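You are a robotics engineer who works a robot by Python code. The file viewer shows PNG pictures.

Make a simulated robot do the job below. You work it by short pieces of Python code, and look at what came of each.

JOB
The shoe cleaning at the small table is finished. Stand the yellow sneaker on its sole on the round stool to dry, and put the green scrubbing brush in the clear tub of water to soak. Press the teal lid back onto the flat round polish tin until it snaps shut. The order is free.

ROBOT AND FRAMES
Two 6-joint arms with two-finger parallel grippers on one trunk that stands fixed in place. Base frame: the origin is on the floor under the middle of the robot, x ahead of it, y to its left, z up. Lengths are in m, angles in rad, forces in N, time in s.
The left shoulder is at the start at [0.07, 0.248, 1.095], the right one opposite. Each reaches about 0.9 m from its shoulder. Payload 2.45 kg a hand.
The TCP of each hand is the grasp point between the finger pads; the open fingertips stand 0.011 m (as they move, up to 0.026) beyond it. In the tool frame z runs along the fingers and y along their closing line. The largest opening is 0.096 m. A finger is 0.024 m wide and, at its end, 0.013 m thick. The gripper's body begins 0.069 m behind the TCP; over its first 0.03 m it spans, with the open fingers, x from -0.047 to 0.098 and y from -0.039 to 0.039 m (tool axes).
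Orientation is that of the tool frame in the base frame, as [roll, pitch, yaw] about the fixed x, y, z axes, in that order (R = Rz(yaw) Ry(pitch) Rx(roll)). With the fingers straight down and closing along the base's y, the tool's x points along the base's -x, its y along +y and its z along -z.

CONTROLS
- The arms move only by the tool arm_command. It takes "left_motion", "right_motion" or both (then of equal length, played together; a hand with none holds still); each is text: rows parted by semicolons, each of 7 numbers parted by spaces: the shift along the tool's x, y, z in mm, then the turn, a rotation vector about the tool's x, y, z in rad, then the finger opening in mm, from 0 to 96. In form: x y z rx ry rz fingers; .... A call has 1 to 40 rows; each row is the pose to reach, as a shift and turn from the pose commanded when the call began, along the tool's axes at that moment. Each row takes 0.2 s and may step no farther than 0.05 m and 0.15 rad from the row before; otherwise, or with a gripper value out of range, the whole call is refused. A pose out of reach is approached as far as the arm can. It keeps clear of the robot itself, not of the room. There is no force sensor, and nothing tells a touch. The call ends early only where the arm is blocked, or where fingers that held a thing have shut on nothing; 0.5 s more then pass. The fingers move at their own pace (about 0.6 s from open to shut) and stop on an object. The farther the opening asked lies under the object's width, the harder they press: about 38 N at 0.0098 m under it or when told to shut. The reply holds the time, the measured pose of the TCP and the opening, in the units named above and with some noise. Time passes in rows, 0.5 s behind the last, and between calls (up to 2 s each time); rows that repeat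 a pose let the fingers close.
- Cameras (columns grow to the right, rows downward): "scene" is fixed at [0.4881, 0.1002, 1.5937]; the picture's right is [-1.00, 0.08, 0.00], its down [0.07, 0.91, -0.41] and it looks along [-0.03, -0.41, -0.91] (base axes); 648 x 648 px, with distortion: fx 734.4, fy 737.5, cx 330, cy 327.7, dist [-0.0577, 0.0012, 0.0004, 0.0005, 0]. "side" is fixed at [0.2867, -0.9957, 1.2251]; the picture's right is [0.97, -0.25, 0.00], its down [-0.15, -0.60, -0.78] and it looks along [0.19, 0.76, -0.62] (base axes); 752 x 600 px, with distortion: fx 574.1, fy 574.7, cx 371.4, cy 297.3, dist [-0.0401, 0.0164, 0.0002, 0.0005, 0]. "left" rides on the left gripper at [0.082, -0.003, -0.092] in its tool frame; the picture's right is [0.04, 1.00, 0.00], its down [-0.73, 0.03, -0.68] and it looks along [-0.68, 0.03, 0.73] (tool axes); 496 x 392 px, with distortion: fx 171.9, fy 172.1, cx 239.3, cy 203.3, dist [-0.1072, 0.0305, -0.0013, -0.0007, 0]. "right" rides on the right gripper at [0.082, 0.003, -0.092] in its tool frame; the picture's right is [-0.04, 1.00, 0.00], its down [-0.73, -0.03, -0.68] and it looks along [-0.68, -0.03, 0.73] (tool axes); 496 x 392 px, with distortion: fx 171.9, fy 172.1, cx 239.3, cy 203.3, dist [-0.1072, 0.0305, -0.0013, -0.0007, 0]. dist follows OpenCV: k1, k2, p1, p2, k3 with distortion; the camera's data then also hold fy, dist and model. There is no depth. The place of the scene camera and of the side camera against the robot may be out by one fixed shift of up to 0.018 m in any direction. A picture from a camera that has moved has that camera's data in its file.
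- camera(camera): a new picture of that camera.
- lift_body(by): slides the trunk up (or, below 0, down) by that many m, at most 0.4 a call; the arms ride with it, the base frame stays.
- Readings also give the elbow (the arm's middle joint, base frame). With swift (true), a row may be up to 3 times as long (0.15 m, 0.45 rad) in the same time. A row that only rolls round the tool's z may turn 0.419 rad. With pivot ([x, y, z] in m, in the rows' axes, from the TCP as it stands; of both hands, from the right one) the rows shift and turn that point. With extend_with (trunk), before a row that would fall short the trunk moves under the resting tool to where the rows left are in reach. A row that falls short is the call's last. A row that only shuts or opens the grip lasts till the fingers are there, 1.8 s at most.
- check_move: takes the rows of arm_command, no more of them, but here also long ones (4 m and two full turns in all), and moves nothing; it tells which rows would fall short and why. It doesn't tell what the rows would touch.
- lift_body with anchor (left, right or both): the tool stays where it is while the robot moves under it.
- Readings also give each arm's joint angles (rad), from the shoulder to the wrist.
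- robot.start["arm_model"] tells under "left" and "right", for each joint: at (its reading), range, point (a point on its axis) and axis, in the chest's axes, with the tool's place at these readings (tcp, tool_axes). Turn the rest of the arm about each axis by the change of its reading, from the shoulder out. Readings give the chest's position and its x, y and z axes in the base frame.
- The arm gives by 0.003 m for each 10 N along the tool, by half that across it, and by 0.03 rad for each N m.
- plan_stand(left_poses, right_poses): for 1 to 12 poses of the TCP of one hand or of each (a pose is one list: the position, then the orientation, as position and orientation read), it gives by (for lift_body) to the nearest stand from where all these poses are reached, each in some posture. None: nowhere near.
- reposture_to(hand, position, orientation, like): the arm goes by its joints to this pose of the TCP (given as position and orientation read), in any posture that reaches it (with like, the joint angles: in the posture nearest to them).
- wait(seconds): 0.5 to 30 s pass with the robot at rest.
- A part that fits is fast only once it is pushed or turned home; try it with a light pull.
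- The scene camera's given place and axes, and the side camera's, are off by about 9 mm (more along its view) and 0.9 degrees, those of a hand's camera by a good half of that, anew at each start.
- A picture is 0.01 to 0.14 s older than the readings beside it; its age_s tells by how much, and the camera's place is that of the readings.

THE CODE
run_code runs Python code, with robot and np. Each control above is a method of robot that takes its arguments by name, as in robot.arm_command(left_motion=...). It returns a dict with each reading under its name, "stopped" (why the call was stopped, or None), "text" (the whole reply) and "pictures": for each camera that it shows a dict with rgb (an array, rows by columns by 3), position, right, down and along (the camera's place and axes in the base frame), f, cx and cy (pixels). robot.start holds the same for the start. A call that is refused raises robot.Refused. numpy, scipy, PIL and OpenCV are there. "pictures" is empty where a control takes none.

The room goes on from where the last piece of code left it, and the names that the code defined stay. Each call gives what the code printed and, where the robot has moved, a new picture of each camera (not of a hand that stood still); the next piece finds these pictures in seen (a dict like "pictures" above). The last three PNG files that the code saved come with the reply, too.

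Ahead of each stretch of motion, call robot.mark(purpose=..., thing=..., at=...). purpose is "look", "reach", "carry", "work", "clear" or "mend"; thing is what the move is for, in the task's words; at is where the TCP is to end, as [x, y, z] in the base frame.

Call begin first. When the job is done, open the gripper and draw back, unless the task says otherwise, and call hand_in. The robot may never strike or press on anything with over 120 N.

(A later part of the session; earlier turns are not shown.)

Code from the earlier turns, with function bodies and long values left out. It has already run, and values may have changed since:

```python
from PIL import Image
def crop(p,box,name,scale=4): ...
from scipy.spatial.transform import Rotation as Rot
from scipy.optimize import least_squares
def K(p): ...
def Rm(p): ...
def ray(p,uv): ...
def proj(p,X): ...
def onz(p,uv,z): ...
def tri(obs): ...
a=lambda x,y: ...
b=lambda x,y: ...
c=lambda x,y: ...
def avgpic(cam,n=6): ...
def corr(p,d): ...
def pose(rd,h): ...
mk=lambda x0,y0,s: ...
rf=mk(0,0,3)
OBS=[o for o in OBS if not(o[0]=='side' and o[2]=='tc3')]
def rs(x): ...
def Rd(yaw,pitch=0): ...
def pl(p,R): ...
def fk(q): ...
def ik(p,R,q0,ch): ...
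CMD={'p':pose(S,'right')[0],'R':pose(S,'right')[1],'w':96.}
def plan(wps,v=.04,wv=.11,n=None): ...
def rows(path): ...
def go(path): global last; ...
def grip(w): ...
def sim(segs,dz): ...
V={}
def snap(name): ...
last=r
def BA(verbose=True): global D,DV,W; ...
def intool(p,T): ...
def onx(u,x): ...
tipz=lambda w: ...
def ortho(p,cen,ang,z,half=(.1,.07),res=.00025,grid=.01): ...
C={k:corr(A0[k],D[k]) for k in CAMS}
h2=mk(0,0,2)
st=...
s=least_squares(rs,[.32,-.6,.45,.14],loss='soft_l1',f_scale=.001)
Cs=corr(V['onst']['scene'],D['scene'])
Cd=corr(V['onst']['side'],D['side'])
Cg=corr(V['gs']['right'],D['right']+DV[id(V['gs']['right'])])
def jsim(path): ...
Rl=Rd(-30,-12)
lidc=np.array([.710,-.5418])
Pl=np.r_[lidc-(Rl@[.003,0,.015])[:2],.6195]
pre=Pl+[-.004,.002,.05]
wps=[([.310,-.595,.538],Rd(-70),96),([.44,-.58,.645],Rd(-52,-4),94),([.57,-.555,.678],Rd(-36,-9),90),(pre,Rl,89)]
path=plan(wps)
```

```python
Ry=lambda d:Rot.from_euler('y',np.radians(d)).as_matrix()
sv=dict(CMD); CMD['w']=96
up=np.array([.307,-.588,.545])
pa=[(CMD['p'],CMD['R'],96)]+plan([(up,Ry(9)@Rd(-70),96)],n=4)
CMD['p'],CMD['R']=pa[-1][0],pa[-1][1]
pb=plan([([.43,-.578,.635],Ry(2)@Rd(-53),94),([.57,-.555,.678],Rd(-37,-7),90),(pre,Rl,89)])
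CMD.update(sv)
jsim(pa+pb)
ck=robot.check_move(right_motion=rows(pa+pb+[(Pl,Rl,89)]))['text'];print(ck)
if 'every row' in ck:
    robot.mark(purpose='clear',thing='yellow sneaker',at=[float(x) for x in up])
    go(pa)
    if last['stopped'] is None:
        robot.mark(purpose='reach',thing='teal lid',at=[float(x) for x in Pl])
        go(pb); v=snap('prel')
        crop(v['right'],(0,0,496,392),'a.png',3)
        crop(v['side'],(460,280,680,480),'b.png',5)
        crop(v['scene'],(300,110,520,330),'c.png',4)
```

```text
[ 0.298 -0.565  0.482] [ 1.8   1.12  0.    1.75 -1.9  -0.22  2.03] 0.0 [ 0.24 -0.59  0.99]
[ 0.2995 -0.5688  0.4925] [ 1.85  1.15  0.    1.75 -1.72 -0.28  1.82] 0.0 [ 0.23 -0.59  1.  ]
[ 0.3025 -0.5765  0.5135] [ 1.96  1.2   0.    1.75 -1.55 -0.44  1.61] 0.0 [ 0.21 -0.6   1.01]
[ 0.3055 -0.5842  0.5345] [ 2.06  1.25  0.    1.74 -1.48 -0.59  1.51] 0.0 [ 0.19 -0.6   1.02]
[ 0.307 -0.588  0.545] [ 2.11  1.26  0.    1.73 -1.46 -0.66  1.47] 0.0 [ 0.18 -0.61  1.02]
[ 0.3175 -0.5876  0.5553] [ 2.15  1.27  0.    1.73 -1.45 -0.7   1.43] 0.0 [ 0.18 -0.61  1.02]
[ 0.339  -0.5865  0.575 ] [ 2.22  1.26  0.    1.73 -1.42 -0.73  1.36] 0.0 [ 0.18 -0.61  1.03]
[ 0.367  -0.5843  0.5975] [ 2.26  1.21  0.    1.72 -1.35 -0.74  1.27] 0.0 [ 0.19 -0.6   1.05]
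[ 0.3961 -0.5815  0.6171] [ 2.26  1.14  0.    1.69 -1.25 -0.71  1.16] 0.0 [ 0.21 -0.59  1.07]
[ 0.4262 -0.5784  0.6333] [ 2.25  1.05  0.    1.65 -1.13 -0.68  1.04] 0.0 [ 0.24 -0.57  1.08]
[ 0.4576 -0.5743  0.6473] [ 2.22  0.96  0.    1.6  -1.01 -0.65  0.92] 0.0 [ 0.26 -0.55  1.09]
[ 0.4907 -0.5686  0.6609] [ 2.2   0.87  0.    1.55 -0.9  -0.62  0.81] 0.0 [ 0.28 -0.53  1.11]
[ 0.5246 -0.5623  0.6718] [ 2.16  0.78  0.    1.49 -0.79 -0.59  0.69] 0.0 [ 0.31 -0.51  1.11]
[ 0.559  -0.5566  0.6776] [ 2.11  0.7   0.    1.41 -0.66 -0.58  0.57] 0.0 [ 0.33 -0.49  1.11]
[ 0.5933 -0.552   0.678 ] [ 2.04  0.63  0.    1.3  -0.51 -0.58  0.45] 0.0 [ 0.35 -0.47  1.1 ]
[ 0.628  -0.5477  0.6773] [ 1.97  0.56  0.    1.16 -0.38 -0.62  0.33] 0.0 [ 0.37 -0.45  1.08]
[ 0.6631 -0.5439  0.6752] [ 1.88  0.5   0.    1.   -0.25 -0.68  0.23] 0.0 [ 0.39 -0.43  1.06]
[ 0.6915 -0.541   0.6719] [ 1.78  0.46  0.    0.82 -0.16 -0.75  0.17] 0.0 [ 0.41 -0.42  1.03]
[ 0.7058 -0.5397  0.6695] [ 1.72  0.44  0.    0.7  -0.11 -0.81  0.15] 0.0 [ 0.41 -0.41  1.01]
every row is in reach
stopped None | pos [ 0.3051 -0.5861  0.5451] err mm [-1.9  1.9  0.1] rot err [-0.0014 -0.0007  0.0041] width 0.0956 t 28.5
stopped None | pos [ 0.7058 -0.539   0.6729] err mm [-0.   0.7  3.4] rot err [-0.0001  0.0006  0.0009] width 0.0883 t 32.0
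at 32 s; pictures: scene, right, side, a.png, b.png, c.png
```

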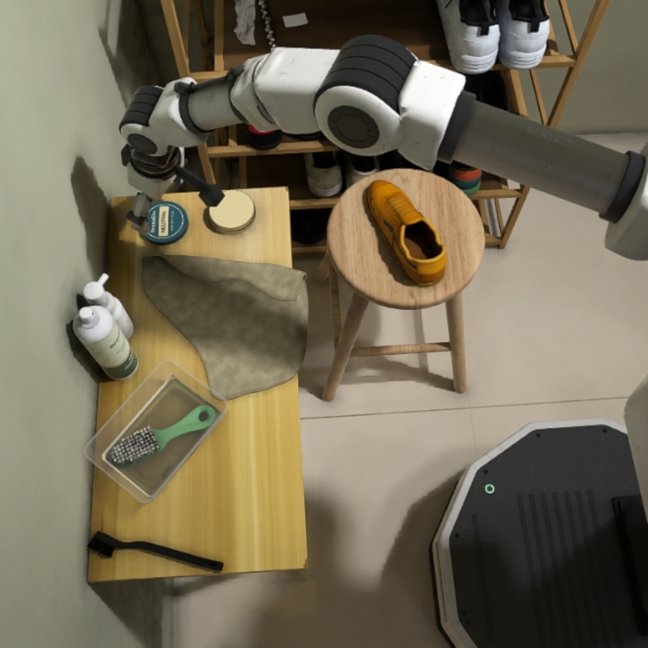

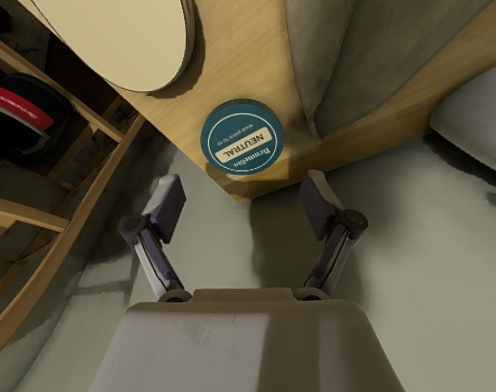

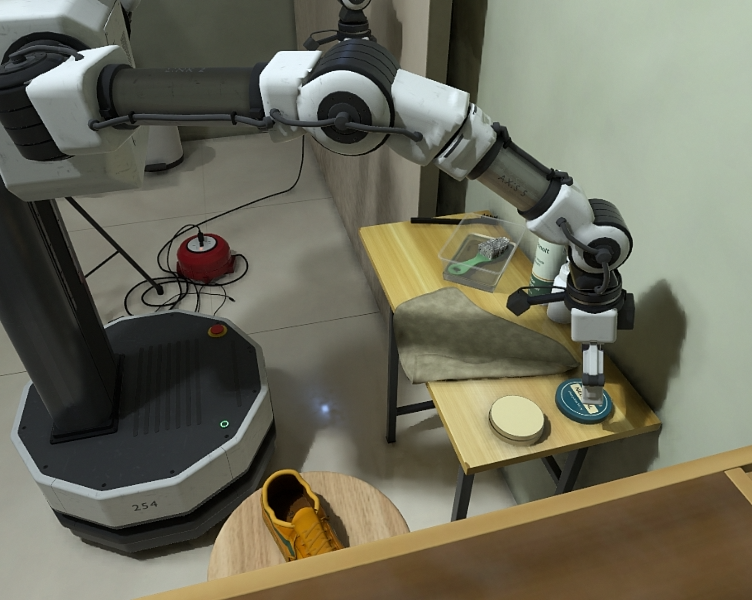

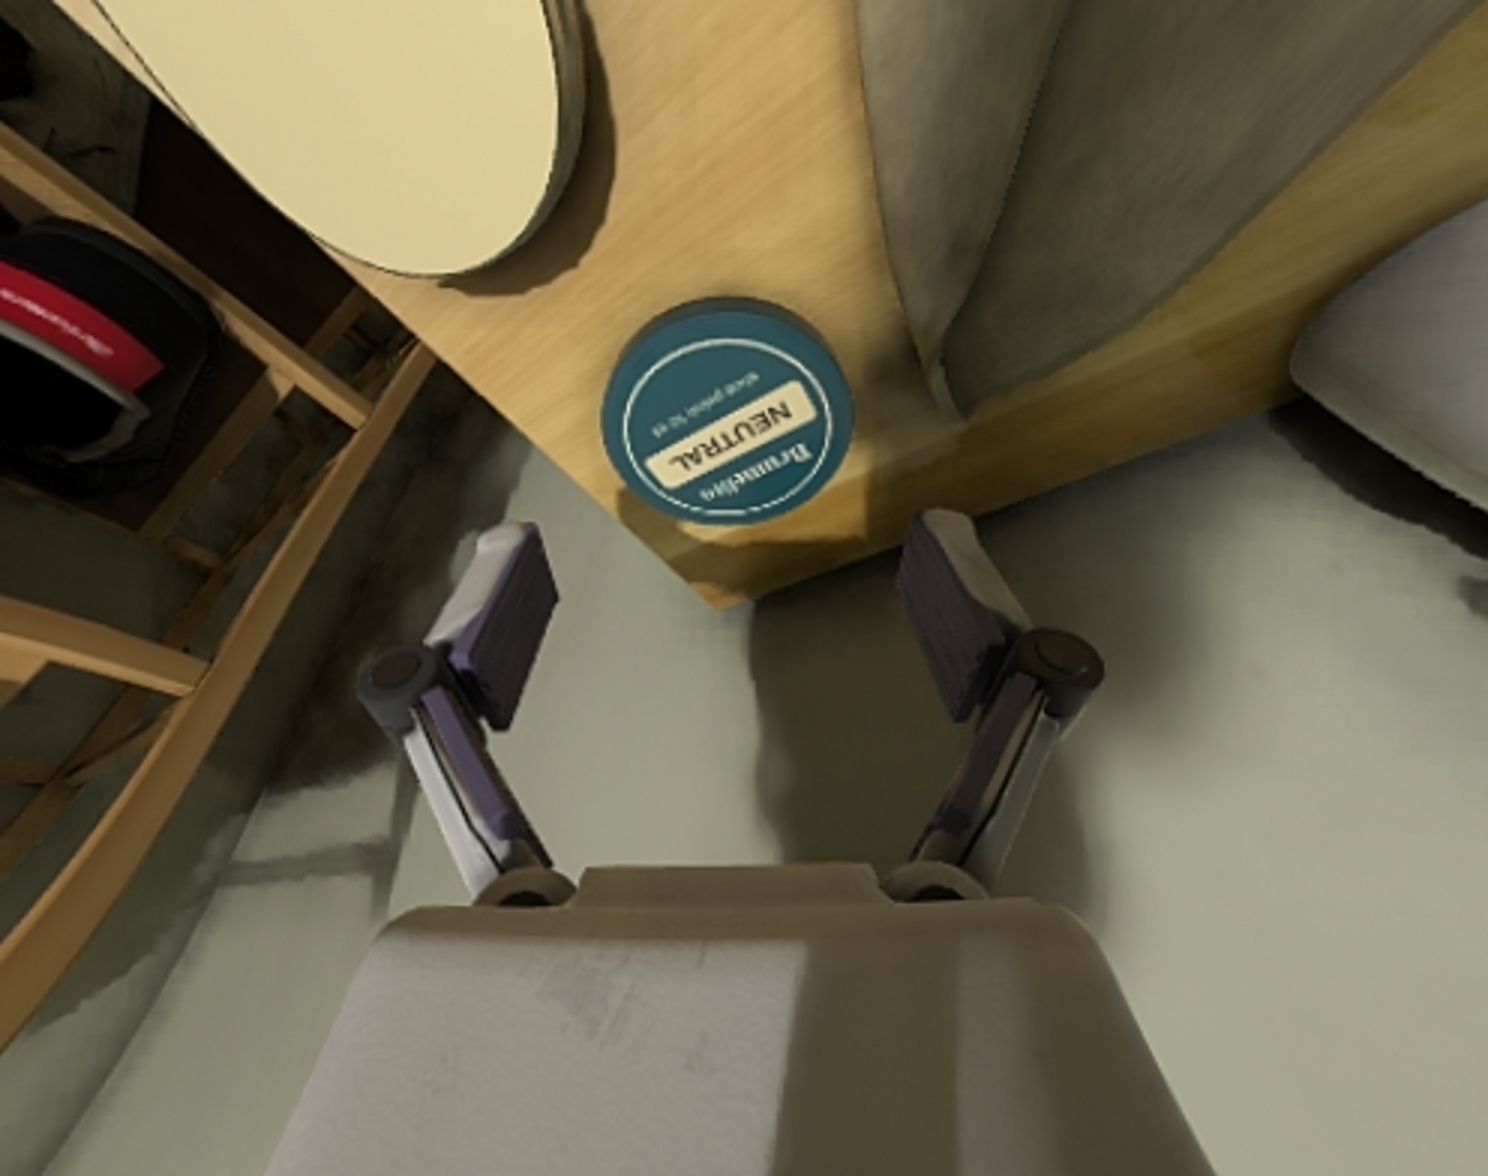

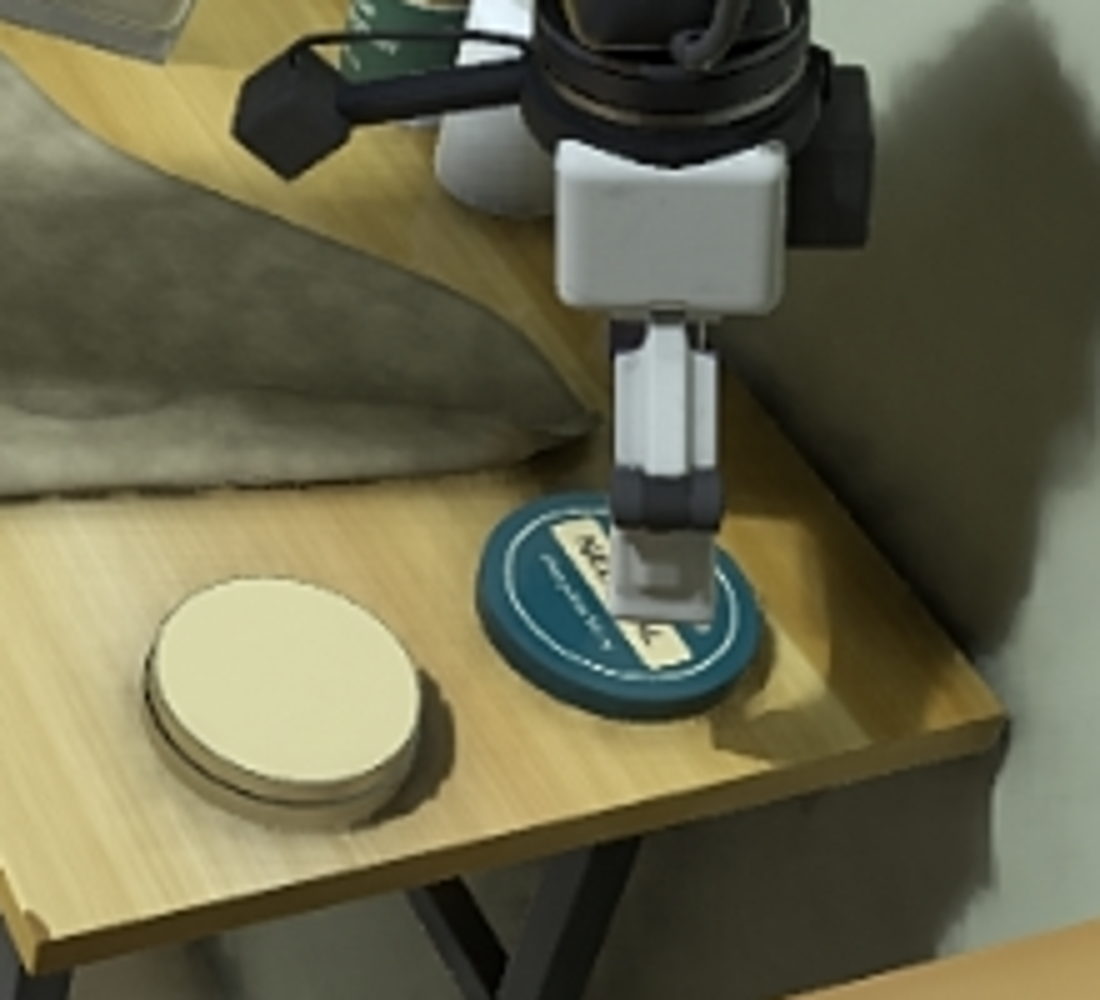

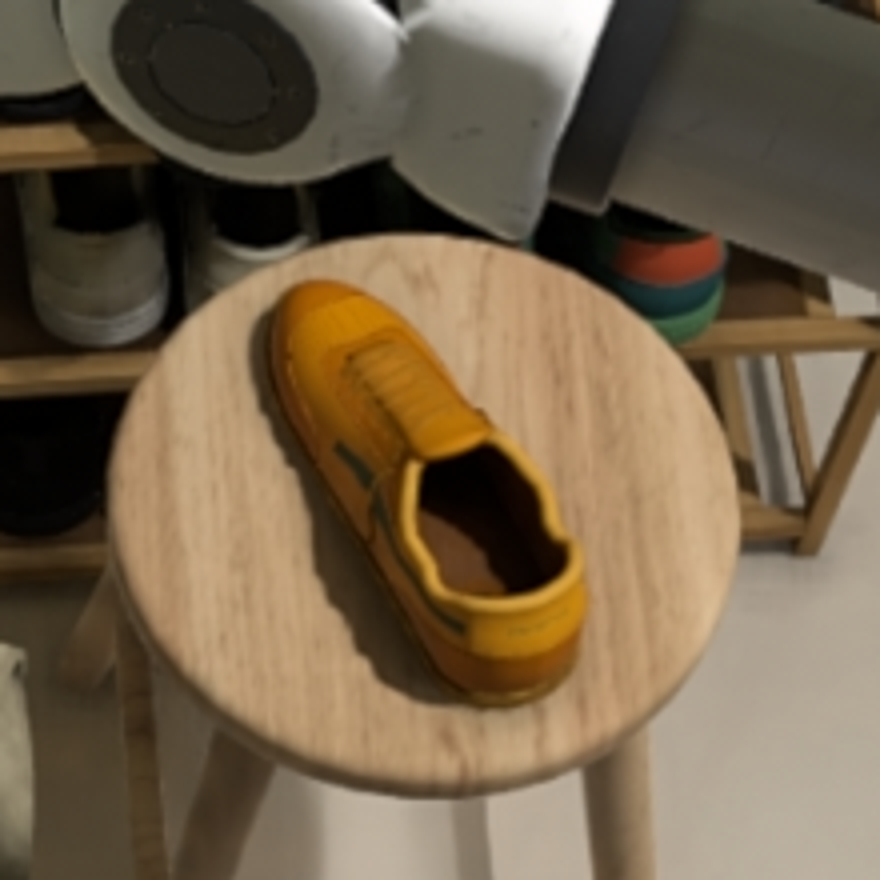

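```python
from scipy.ndimage import map_coordinates, gaussian_filter1d
def circpts(p,cen,r0,kind,dr=.004,thr=20,n=90):
    g=np.asarray(p['rgb']).astype(float)[...,0]; rr=np.arange(r0-dr,r0+dr,.00005); out=[]
    for th in np.linspace(0,2*np.pi,n,endpoint=False):
        X=np.c_[cen[0]+rr*np.cos(th),cen[1]+rr*np.sin(th),np.full(len(rr),cen[2])]; uv=proj(p,X)
        if uv.min()<2 or uv[:,0].max()>g.shape[1]-3 or uv[:,1].max()>g.shape[0]-3: continue
        s=gaussian_filter1d(map_coordinates(g,uv[:,::-1].T,order=1),4)
        if kind=='ring':
            i=np.argmax(s); ok=15<i<len(s)-15 and s[i]-max(s[:i].min(),s[i:].min())>thr
        else:
            d=-np.gradient(s); i=np.argmax(d); ok=10<i<len(s)-10 and s[:i].max()-s[i:].min()>thr
        if ok: out.append(uv[i])
    return np.array(out)
def circfit(p,uvs,z):
    X=np.array([onz(p,u,z)[:2] for u in uvs])
    f=lambda x:np.linalg.norm(X-x[:2],axis=1)-x[2]
    A=np.c_[2*X,np.ones(len(X))];k=np.linalg.lstsq(A,(X**2).sum(1),rcond=None)[0]
    s=least_squares(f,[k[0],k[1],np.sqrt(k[2]+k[0]**2+k[1]**2)],loss='cauchy',f_scale=.0002,x_scale=.01)
    return s.x,len(X),round(float(np.median(np.abs(s.fun)))*1000,2)
OBS=[o for o in OBS if not(o[2] in('lid','tin') and o[0] in('scene','side'))]
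for nm,cam,p in [('lid','scene',V['onst']['scene']),('lid','side',V['onst']['side']),('lid','right',V['prel']['right']),('tin','scene',V['onst']['scene']),('tin','side',V['onst']['side']),('tin','right',V['gs']['right']),('tin','right',V['prel']['right'])]:
    q=corr(p,D[cam]+DV.get(id(p),0)); uv=circpts(q,W[nm],.0322 if nm=='lid' else .0355,'ring' if nm=='lid' else 'edge',dr=.0035 if nm=='lid' else .004)
    f=circfit(q,uv,W[nm][2]); print(nm,cam,f)
    OBS.append((cam,p,nm,proj(q,np.r_[f[0][:2],W[nm][2]])[0],1. if(p is V['prel']['right'] and nm=='tin') else .3))
OBS.append(('right',V['prel']['right'],'tc2',rf(718,610),.6))
print(V['prel']['right']['position'],V['prel']['T'][0]+V['prel']['T'][1]@[.082,.003,-.092])
BA(); print(DV[id(V['prel']['right'])])
T=V['prel']['T']; Cd=corr(V['prel']['side'],D['side'])
print([((proj(Cd,T[0]+T[1]@[x,-.0441-.011,tipz(.0883)])[0]+.5-[460,280])*5).round() for x in(-.012,.012)])
```

```text
lid scene (array([ 0.71  , -0.5423,  0.0313]), 75, 0.24)
lid side (array([ 0.7104, -0.541 ,  0.0312]), 82, 0.21)
lid right (array([ 0.7117, -0.5423,  0.0316]), 88, 0.13)
tin scene (array([ 0.5998, -0.5521,  0.035 ]), 88, 0.29)
tin side (array([ 0.6009, -0.5507,  0.0352]), 90, 0.2)
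tin right (array([ 0.6013, -0.5546,  0.0356]), 87, 0.35)
tin right (array([ 0.5998, -0.5525,  0.0362]), 46, 0.08)
[ 0.6228 -0.489   0.7455] [ 0.6213 -0.4868  0.7459]
cost 22.012786202449814
scene [-0.0002 -0.0001 -0.0148  0.002   0.0043  0.0129] [0.0049 0.0044 0.0031 0.004  0.0046 0.0028]
side [-0.0045 -0.0042 -0.0005  0.0065 -0.0033 -0.0035] [0.0027 0.0025 0.0028 0.0028 0.003  0.0029]
right [-0.0014  0.0017  0.0044  0.0015 -0.0024  0.0033] [0.0009 0.0009 0.0013 0.0027 0.0022 0.0025]
left [-0.0009  0.0017 -0.0002  0.0019 -0.0012  0.0124] [0.0024 0.0029 0.0027 0.0049 0.0045 0.0077]
hole [ 0.5302 -0.1167  0.606 ] [0.0011 0.0011 0.0017]
lid [ 0.7105 -0.5418  0.6098] [0.0013 0.0011 0.0016]
pump [ 0.7743 -0.3603  0.7327] [0.0019 0.0017 0.0022]
spray [ 0.7679 -0.305   0.7776] [0.0019 0.0017 0.002 ]
tc1 [ 0.511  -0.6006  0.598 ] [0.0011 0.0013 0.0016]
tc2 [ 0.8001 -0.6017  0.5979] [0.0017 0.0014 0.0016]
tc3 [0.5113 0.0001 0.598 ] [0.0012 0.0014 0.0016]
tc4 [ 0.8008 -0.001   0.5979] [0.0018 0.0016 0.0016]
tin [ 0.6005 -0.5517  0.6177] [0.001  0.0011 0.0014]
tub1 [ 0.6905 -0.288   0.6516] [0.0016 0.0016 0.0025]
tub2 [ 0.6055 -0.2158  0.6542] [0.0013 0.0013 0.0022]
tub3 [ 0.7131 -0.0889  0.6529] [0.002  0.0017 0.0024]
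tub4 [ 0.7983 -0.1614  0.6531] [0.0025 0.002  0.0031]
  big scene tc1 [-1.0046  0.2638]
  big side tub3 [ 1.2367 -0.368 ]
  big side tub4 [-1.2873  0.2415]
  big right tc1 [-1.0068 -0.4535]
  big right tub2 [0.8807 1.1761]
  big right tc1 [-0.9899 -0.6231]
tool [ 0.7 -0.3  0.2 -0.2 -1.2 -0.2 -0.5 -0.1  0.1  0.1 -0.5 -0.3 -0.5 -0.2
  0.8  0.6 -0.7  0.8  0.6 -0.4 -0.5 -0.7]
[ 0.     -0.0003  0.0002 -0.0001 -0.     -0.    ]
[array([706., 620.]), array([608., 615.])]
at 32 s; pictures: none, as the robot has not moved
```

```python
CMD['p']=CMD['p']+[0,0,.002]
lidc=np.array([.7108,-.5419]); Pl=np.r_[lidc-(Rl@[.002,0,.015])[:2],.6195]
robot.mark(purpose='reach',thing='teal lid',at=[float(x) for x in Pl])
go(plan([(Pl,Rl,89)],n=5)); v=snap('atl')
print(v['right']['position']-v['T'][1]@[.082,.003,-.092])
q=corr(v['right'],D['right']);print(circfit(q,circpts(q,W['lid'],.0315,'ring'),W['lid'][2]))
crop(v['right'],(100,60,400,280),'a.png',4)
crop(v['side'],(480,320,680,480),'b.png',6)
```

```text
stopped None | pos [ 0.7095 -0.5414  0.6191] err mm [-0.3 -0.1 -0.4] rot err [ 0.0012  0.001  -0.0009] width 0.0883 t 34.3
[ 0.7091 -0.542   0.6193]
(array([ 0.7112, -0.5411,  0.0315]), 77, 0.07)
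at 34 s; pictures: scene, right, side, a.png, b.png
```

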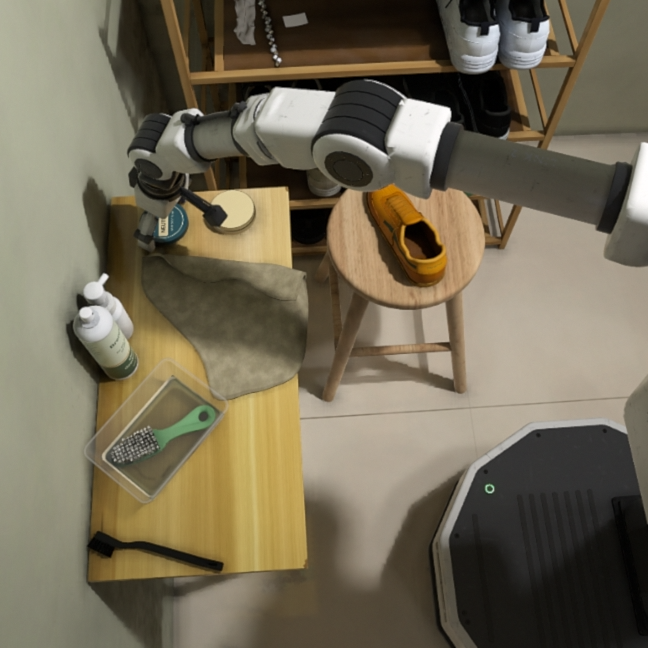

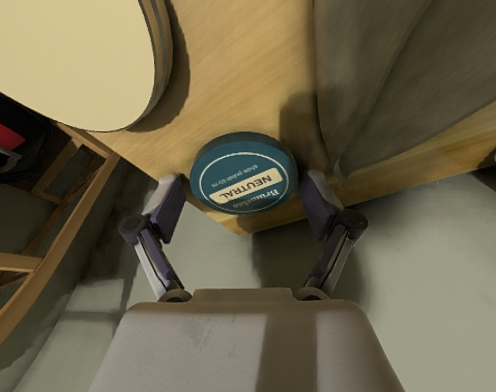

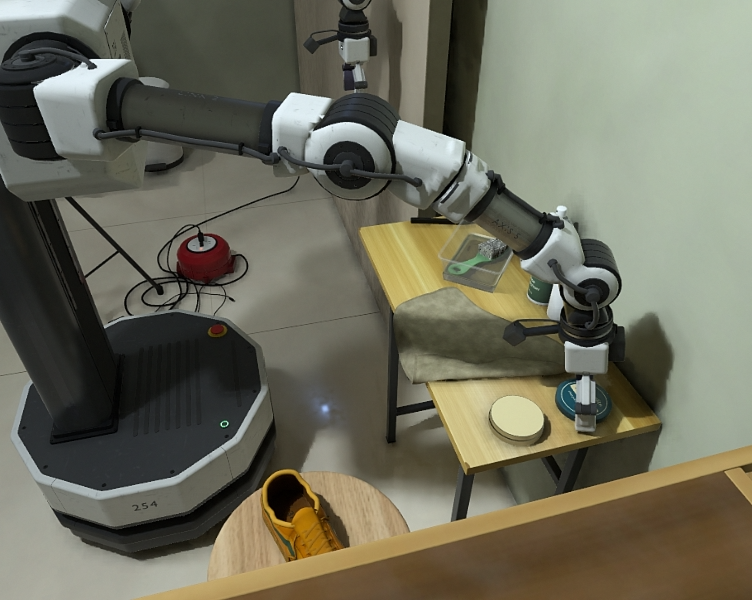

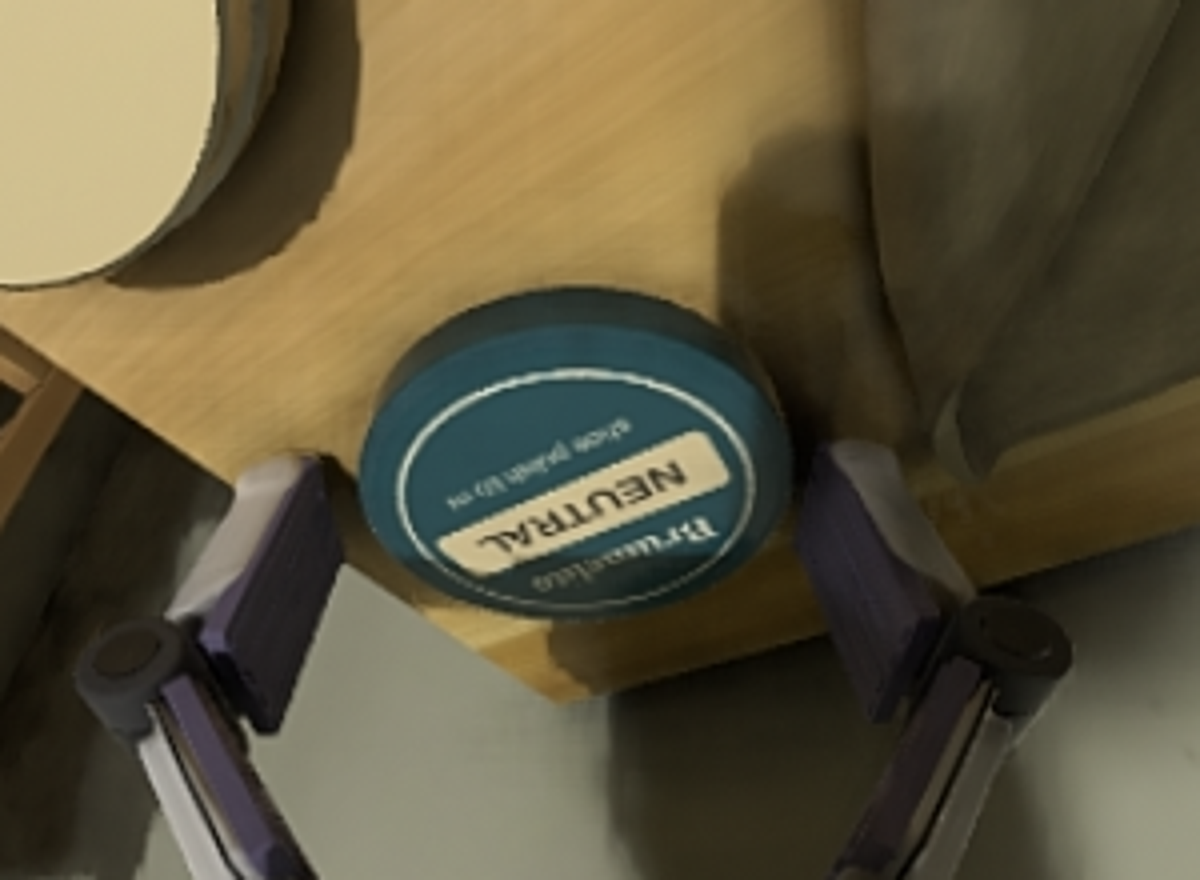

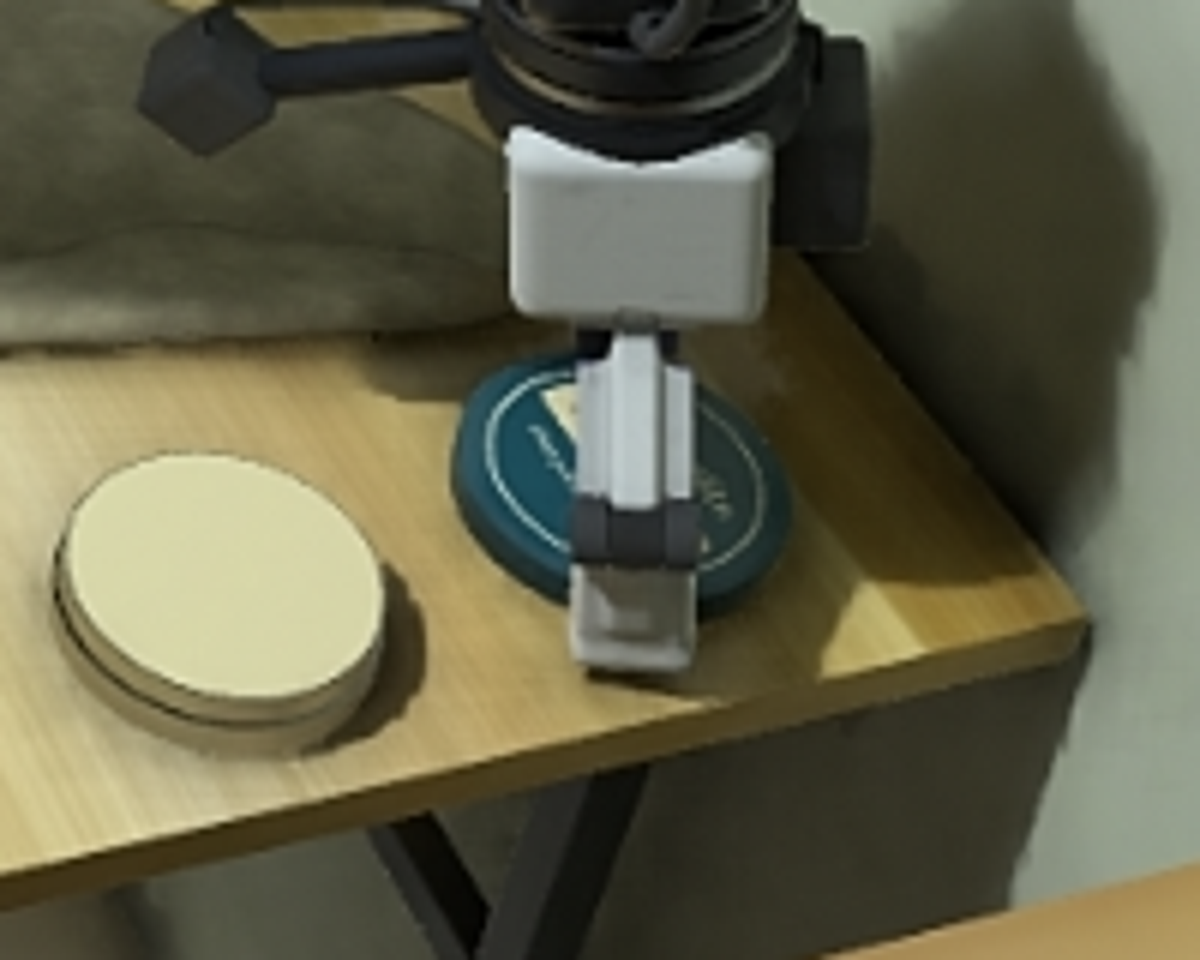

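```python
go([(Pl+[0,0,.0012],Rl,66)]*2); v=snap('gl')
q=corr(v['right'],D['right']);print(circfit(q,circpts(q,W['lid'],.0315,'ring'),W['lid'][2]))
crop(v['right'],(100,60,400,280),'a.png',4)
crop(v['side'],(480,320,680,480),'b.png',6)
```

```text
stopped None | pos [ 0.7078 -0.54    0.6198] err mm [-2.   1.3 -0.9] rot err [ 0.0017  0.0018 -0.0009] width 0.0779 t 34.8
(array([ 0.7087, -0.5423,  0.0313]), 79, 0.05)
at 35 s; pictures: scene, right, side, a.png, b.png
```

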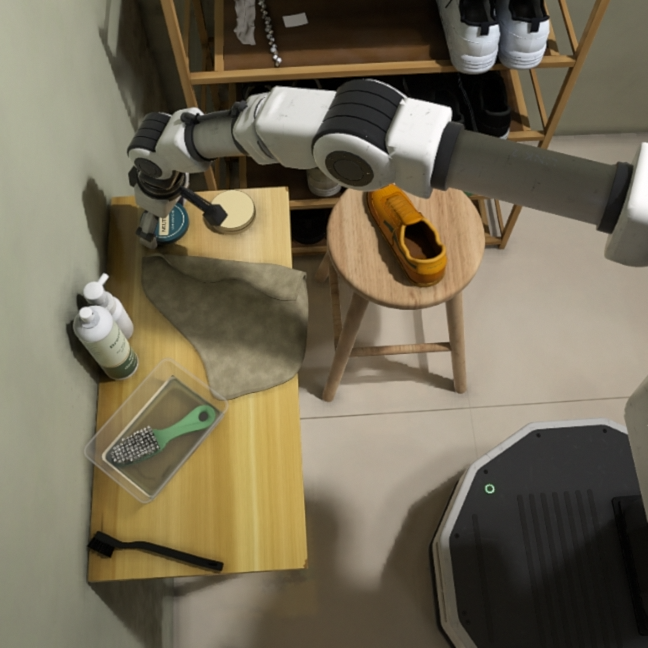

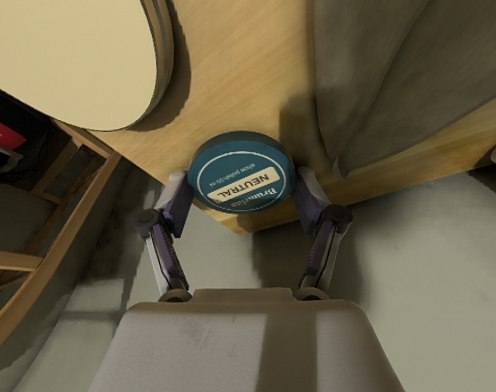

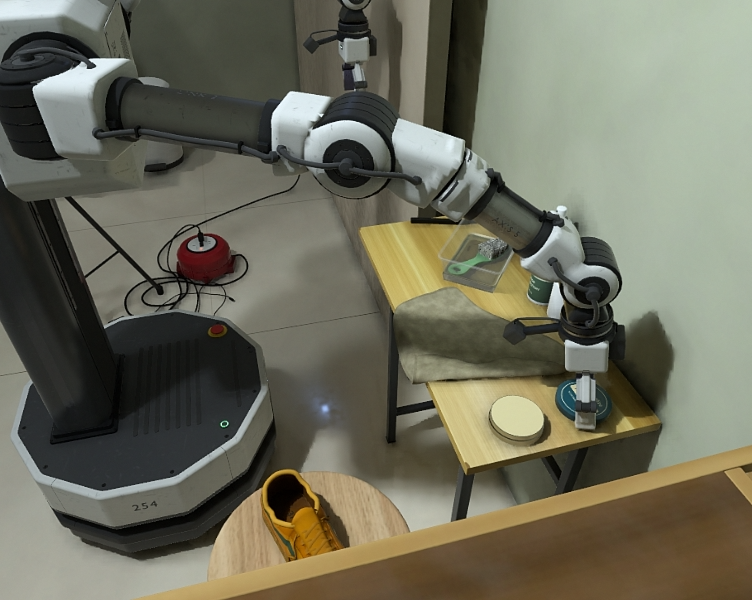

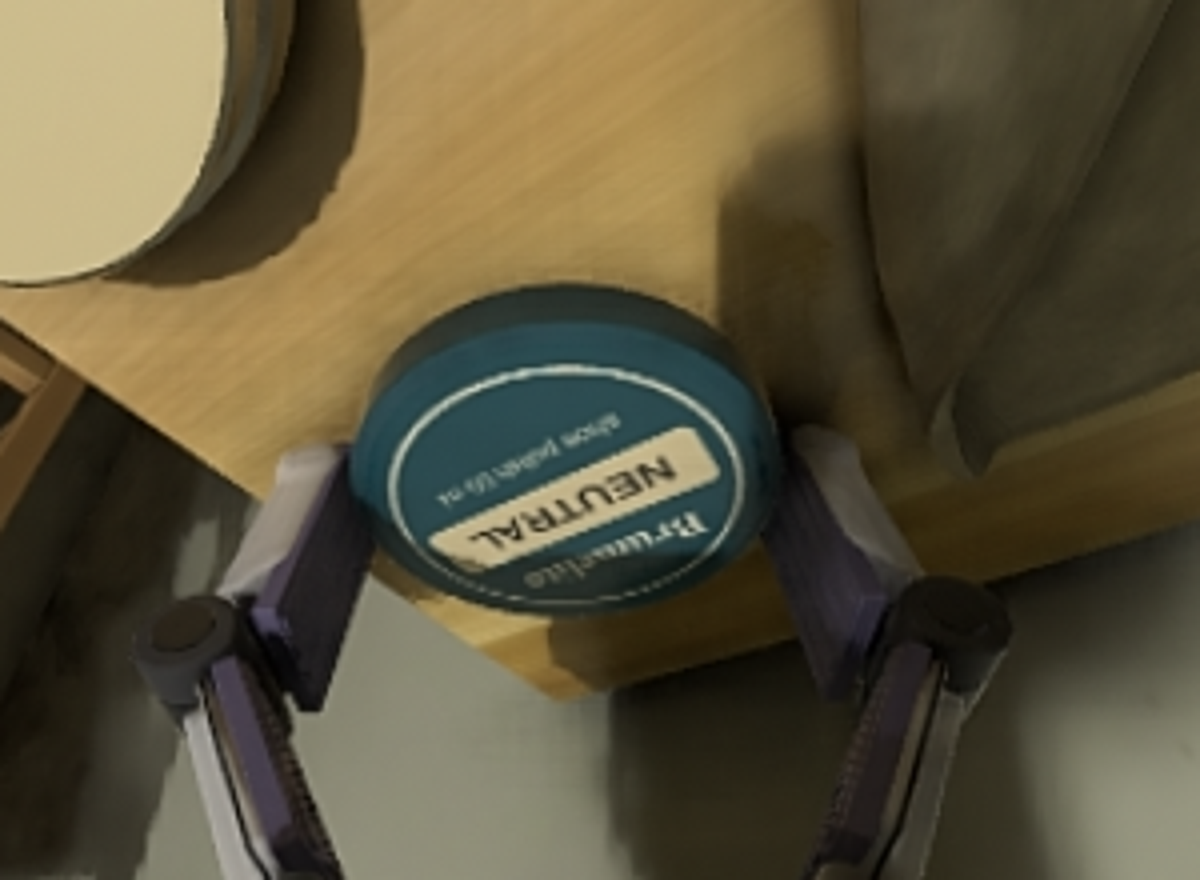

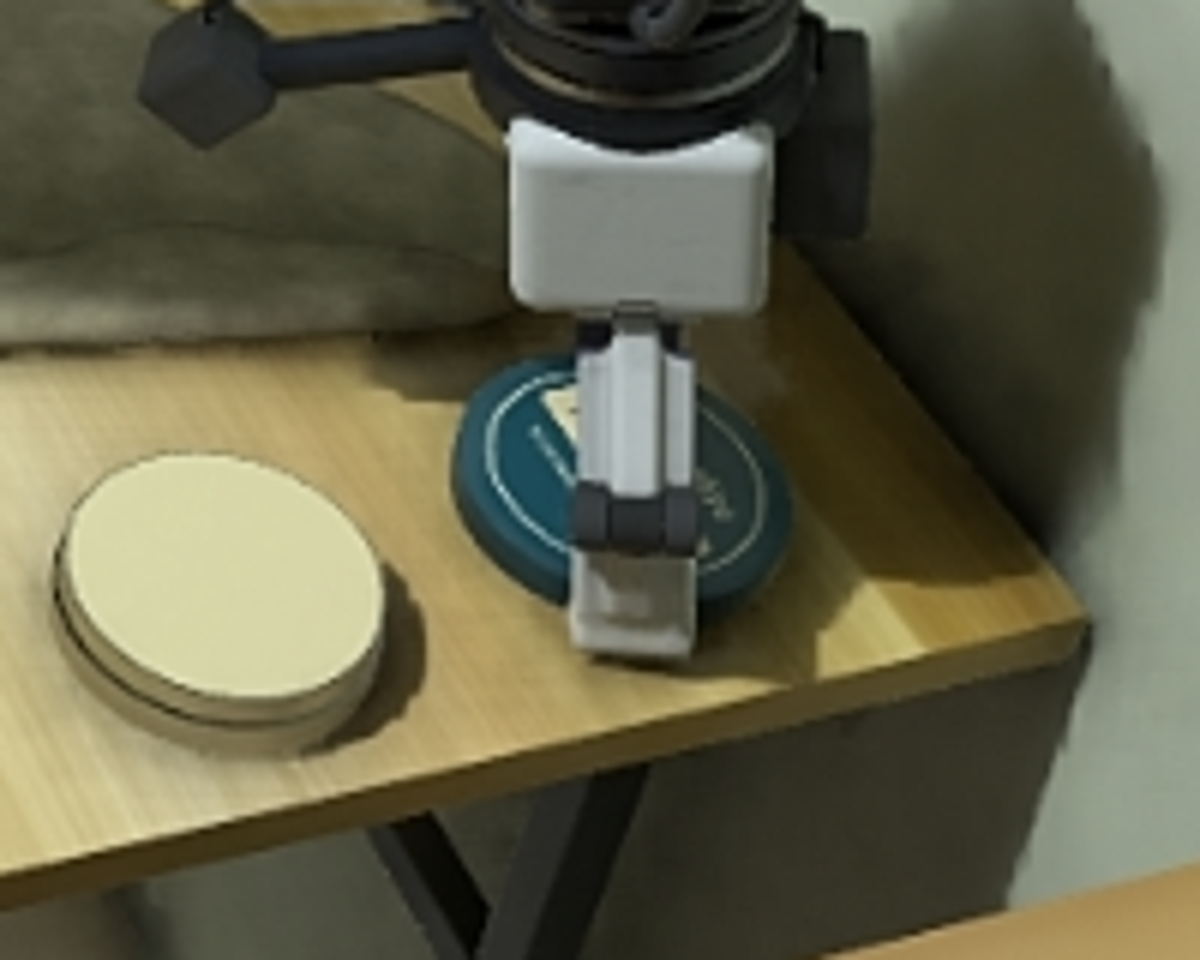

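```python
Pg=CMD['p'].copy(); Pt=Pg+[-.1097,-.0095,.009]
robot.mark(purpose='carry',thing='teal lid',at=[float(x) for x in Pt])
go(plan([(Pg+[-.008,-.001,.028],Rl,66),(Pg+[-.055,-.005,.038],Rl,66),(Pt+[0,0,.02],Rl,66)],n=9)); v=snap('hov')
print(last['right_joint angles'])
crop(v['right'],(140,80,350,240),'a.png',6)
crop(v['side'],(460,340,590,460),'b.png',8)
crop(v['scene'],(180,160,290,260),'c.png',8)
```

```text
stopped None | pos [ 0.5985 -0.5509  0.6481] err mm [-1.6 -0.1 -1.6] rot err [ 0.0017  0.0018 -0.0009] width 0.0779 t 37.3
[2.009, 0.628, 0.0, 1.34, -0.576, -0.438, 0.422]
at 37 s; pictures: scene, right, side, a.png, b.png, c.png
```

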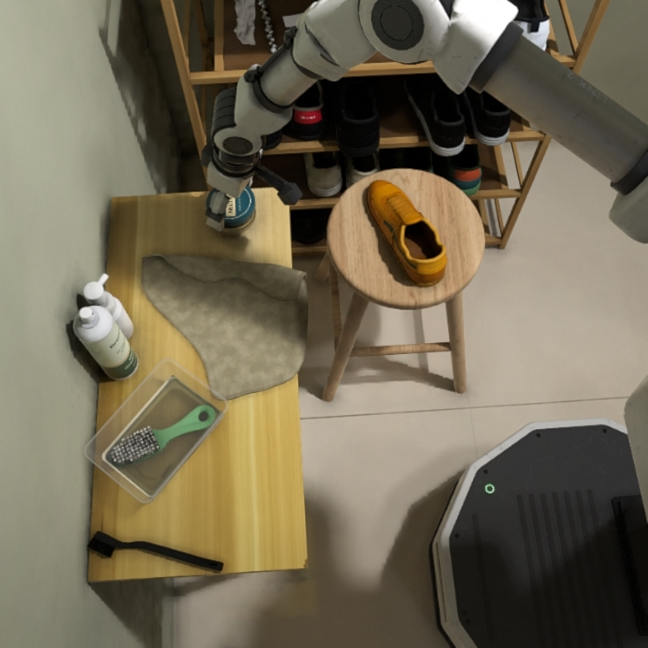

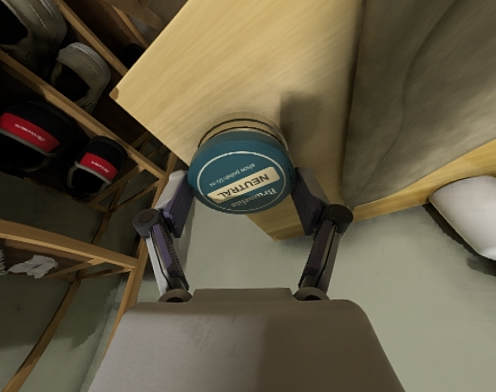

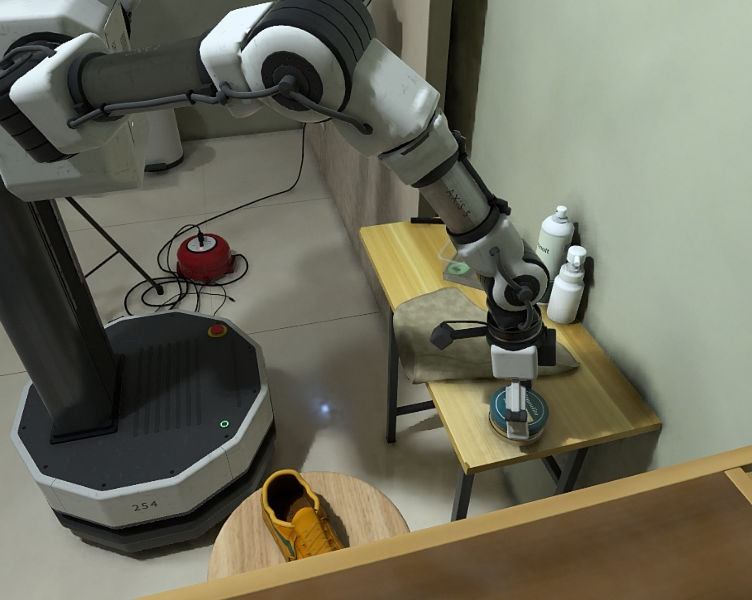

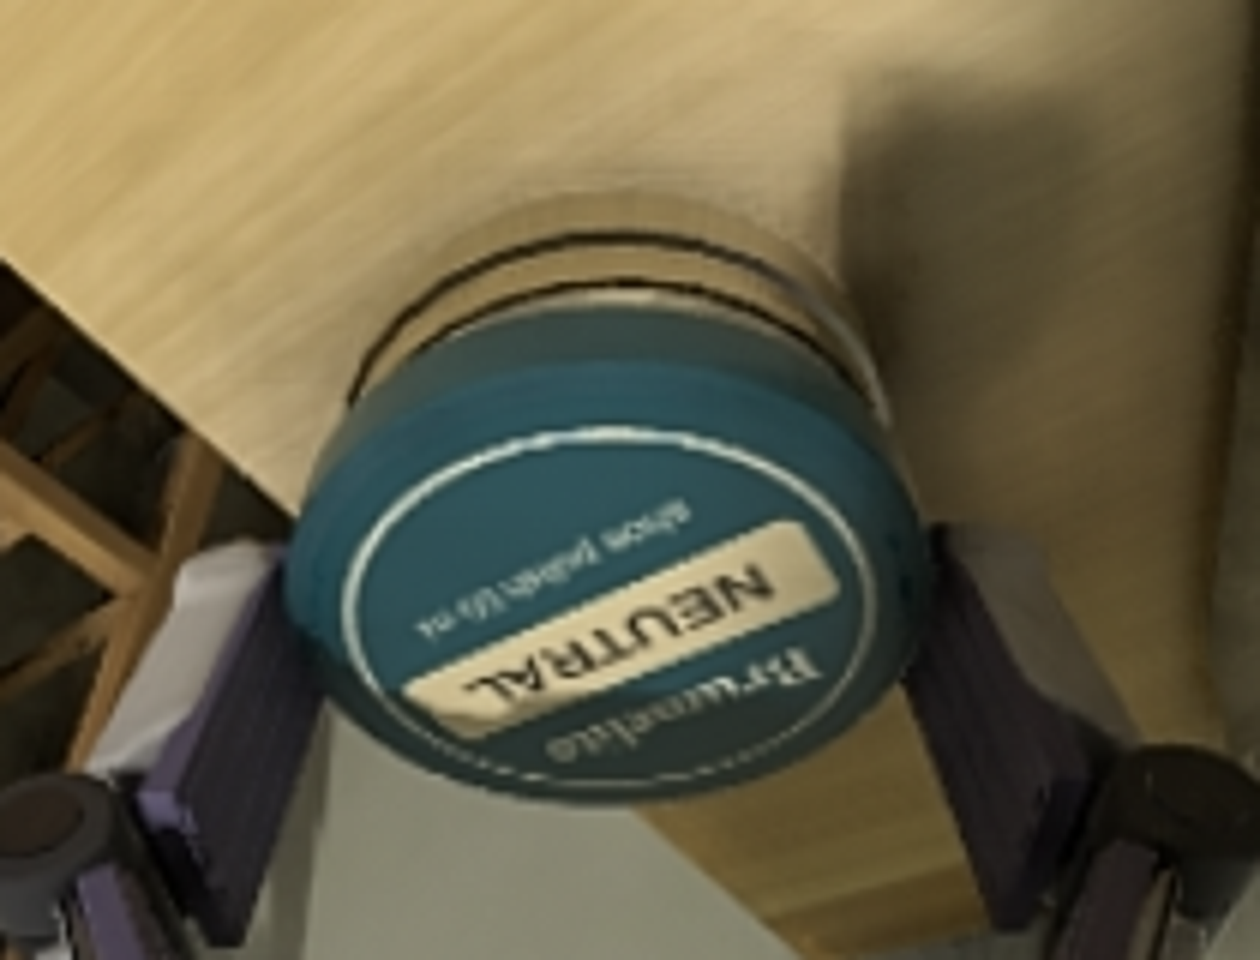

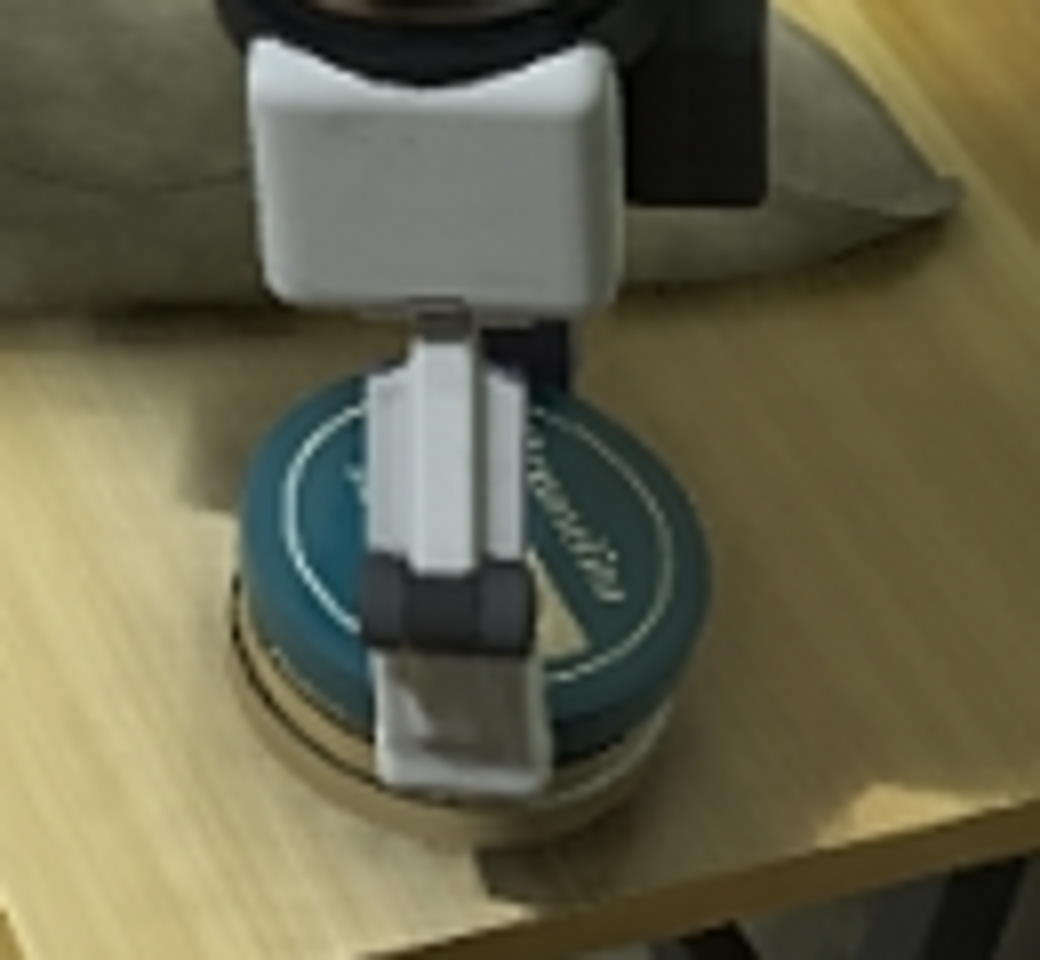

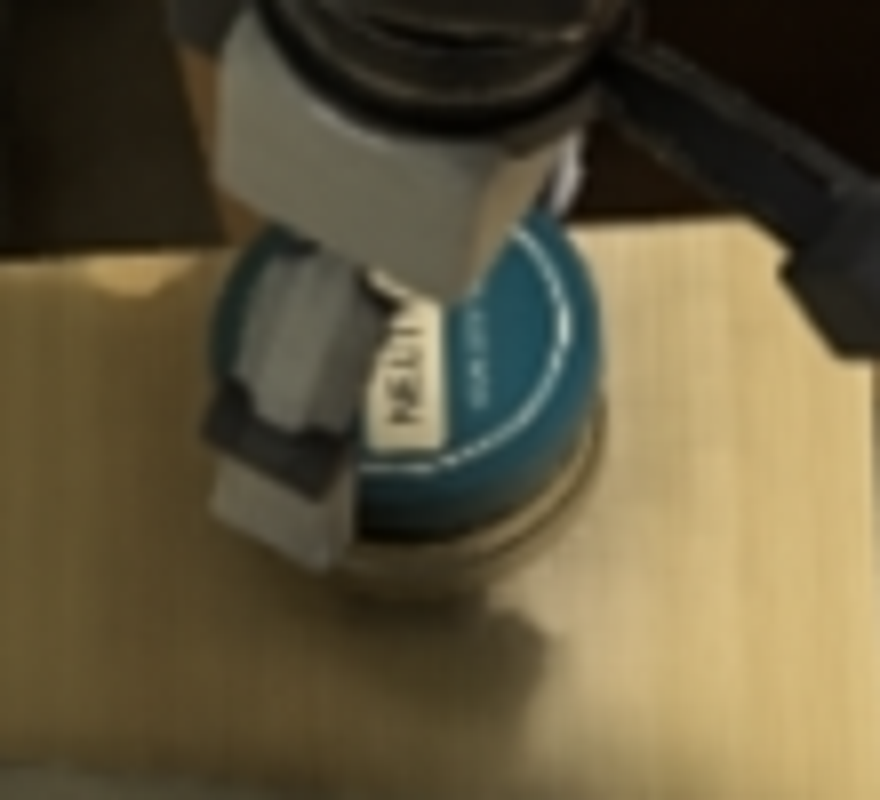

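```python
def fit3d(q,uv,c0,r):
    rays=[ray(q,u) for u in uv];o=rays[0][0];Dd=np.array([x[1] for x in rays])
    def f(x):
        n=np.array([x[3],x[4],1.]);X=o+Dd*(((x[:3]-o)@n)/(Dd@n))[:,None];return np.linalg.norm(X-x[:3],axis=1)-r
    s=least_squares(f,np.r_[c0,0,0],loss='cauchy',f_scale=.0002,x_scale=[.01,.01,.01,.1,.1]);return s.x[:3],np.degrees(s.x[3:]).round(2),np.median(np.abs(s.fun))*1000
for nm,c0 in(('prel',W['lid']),('atl',W['lid']),('gl',[.7087,-.5423,.6098]),('hov',[.6005,-.5517,.6385])):
    q=corr(V[nm]['right'],D['right']);uv=circpts(q,c0,.0315,'ring');f=fit3d(q,uv,c0,.0313);print(nm,f,'in cam',Rm(q)@(f[0]-q['position']))
for z in(.637,.6385,.64):
    for cam in('scene','side'):
        q=corr(V['hov'][cam],D[cam]);uv=circpts(q,[.6005,-.5517,z],.0315,'ring',dr=.003);print(z,cam,circfit(q,uv,z))
for cam in('scene','side'):
    q=corr(V['onst'][cam],D[cam]);print('tin',cam,circfit(q,circpts(q,W['tin'],.0355,'edge'),W['tin'][2]))
for nm in('prel','atl','gl'):
    q=corr(V[nm]['right'],D['right']);print('tin',nm,circfit(q,circpts(q,W['tin'],.0355,'edge'),W['tin'][2]))
q=corr(V['hov']['right'],D['right']); qi=dict(q); qi['rgb']=255-q['rgb']
uv=circpts(qi,W['tin'],.0362,'ring',dr=.002,n=180,thr=30); uv=uv[uv[:,1]<140]
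X=np.array([onz(q,u,W['tin'][2])[:2] for u in uv]);print(len(X),circfit(q,uv,W['tin'][2]))
print(least_squares(lambda x:np.linalg.norm(X-x,axis=1)-.0362,W['tin'][:2],loss='cauchy',f_scale=.0002).x)
Image.fromarray(np.hstack([ortho(q,W['tin'],-30,z,half=(.055,.055),res=.0002) for z in(.6177,.6385)])).save('a.png')
```

```text
prel (array([ 0.7109, -0.542 ,  0.6098]), array([ 0.53, -0.3 ]), np.float64(0.10374350780803857)) in cam [ 0.0025 -0.0531  0.1578]
atl (array([ 0.7106, -0.5407,  0.6104]), array([0.07, 0.12]), np.float64(0.06068978177181661)) in cam [ 0.003  -0.0112  0.1245]
gl (array([ 0.7088, -0.5424,  0.6097]), array([-0.12,  0.21]), np.float64(0.07811057713053016)) in cam [ 0.0013 -0.0121  0.1257]
hov (array([ 0.5998, -0.5521,  0.6378]), array([0.12, 0.3 ]), np.float64(0.060699250296961105)) in cam [ 0.0014 -0.0121  0.1256]
0.637 scene (array([ 0.6   , -0.5529,  0.0315]), 36, 0.13)
0.637 side (array([ 0.6003, -0.5525,  0.0312]), 59, 0.17)
0.6385 scene (array([ 0.6   , -0.552 ,  0.0316]), 37, 0.16)
0.6385 side (array([ 0.5995, -0.5536,  0.0311]), 47, 0.09)
0.64 scene (array([ 0.5996, -0.5507,  0.0313]), 32, 0.18)
0.64 side (array([ 0.5988, -0.5547,  0.0311]), 33, 0.13)
tin scene (array([ 0.6005, -0.5514,  0.035 ]), 88, 0.3)
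tin side (array([ 0.6008, -0.5518,  0.0352]), 90, 0.17)
tin prel (array([ 0.6004, -0.5521,  0.0356]), 46, 0.12)
tin atl (array([ 0.5997, -0.5517,  0.036 ]), 39, 0.06)
tin gl (array([ 0.599 , -0.5512,  0.0357]), 39, 0.06)
35 (array([ 0.6005, -0.5512,  0.0356]), 35, 0.04)
[ 0.601  -0.5515]
at 37 s; pictures: a.png
```

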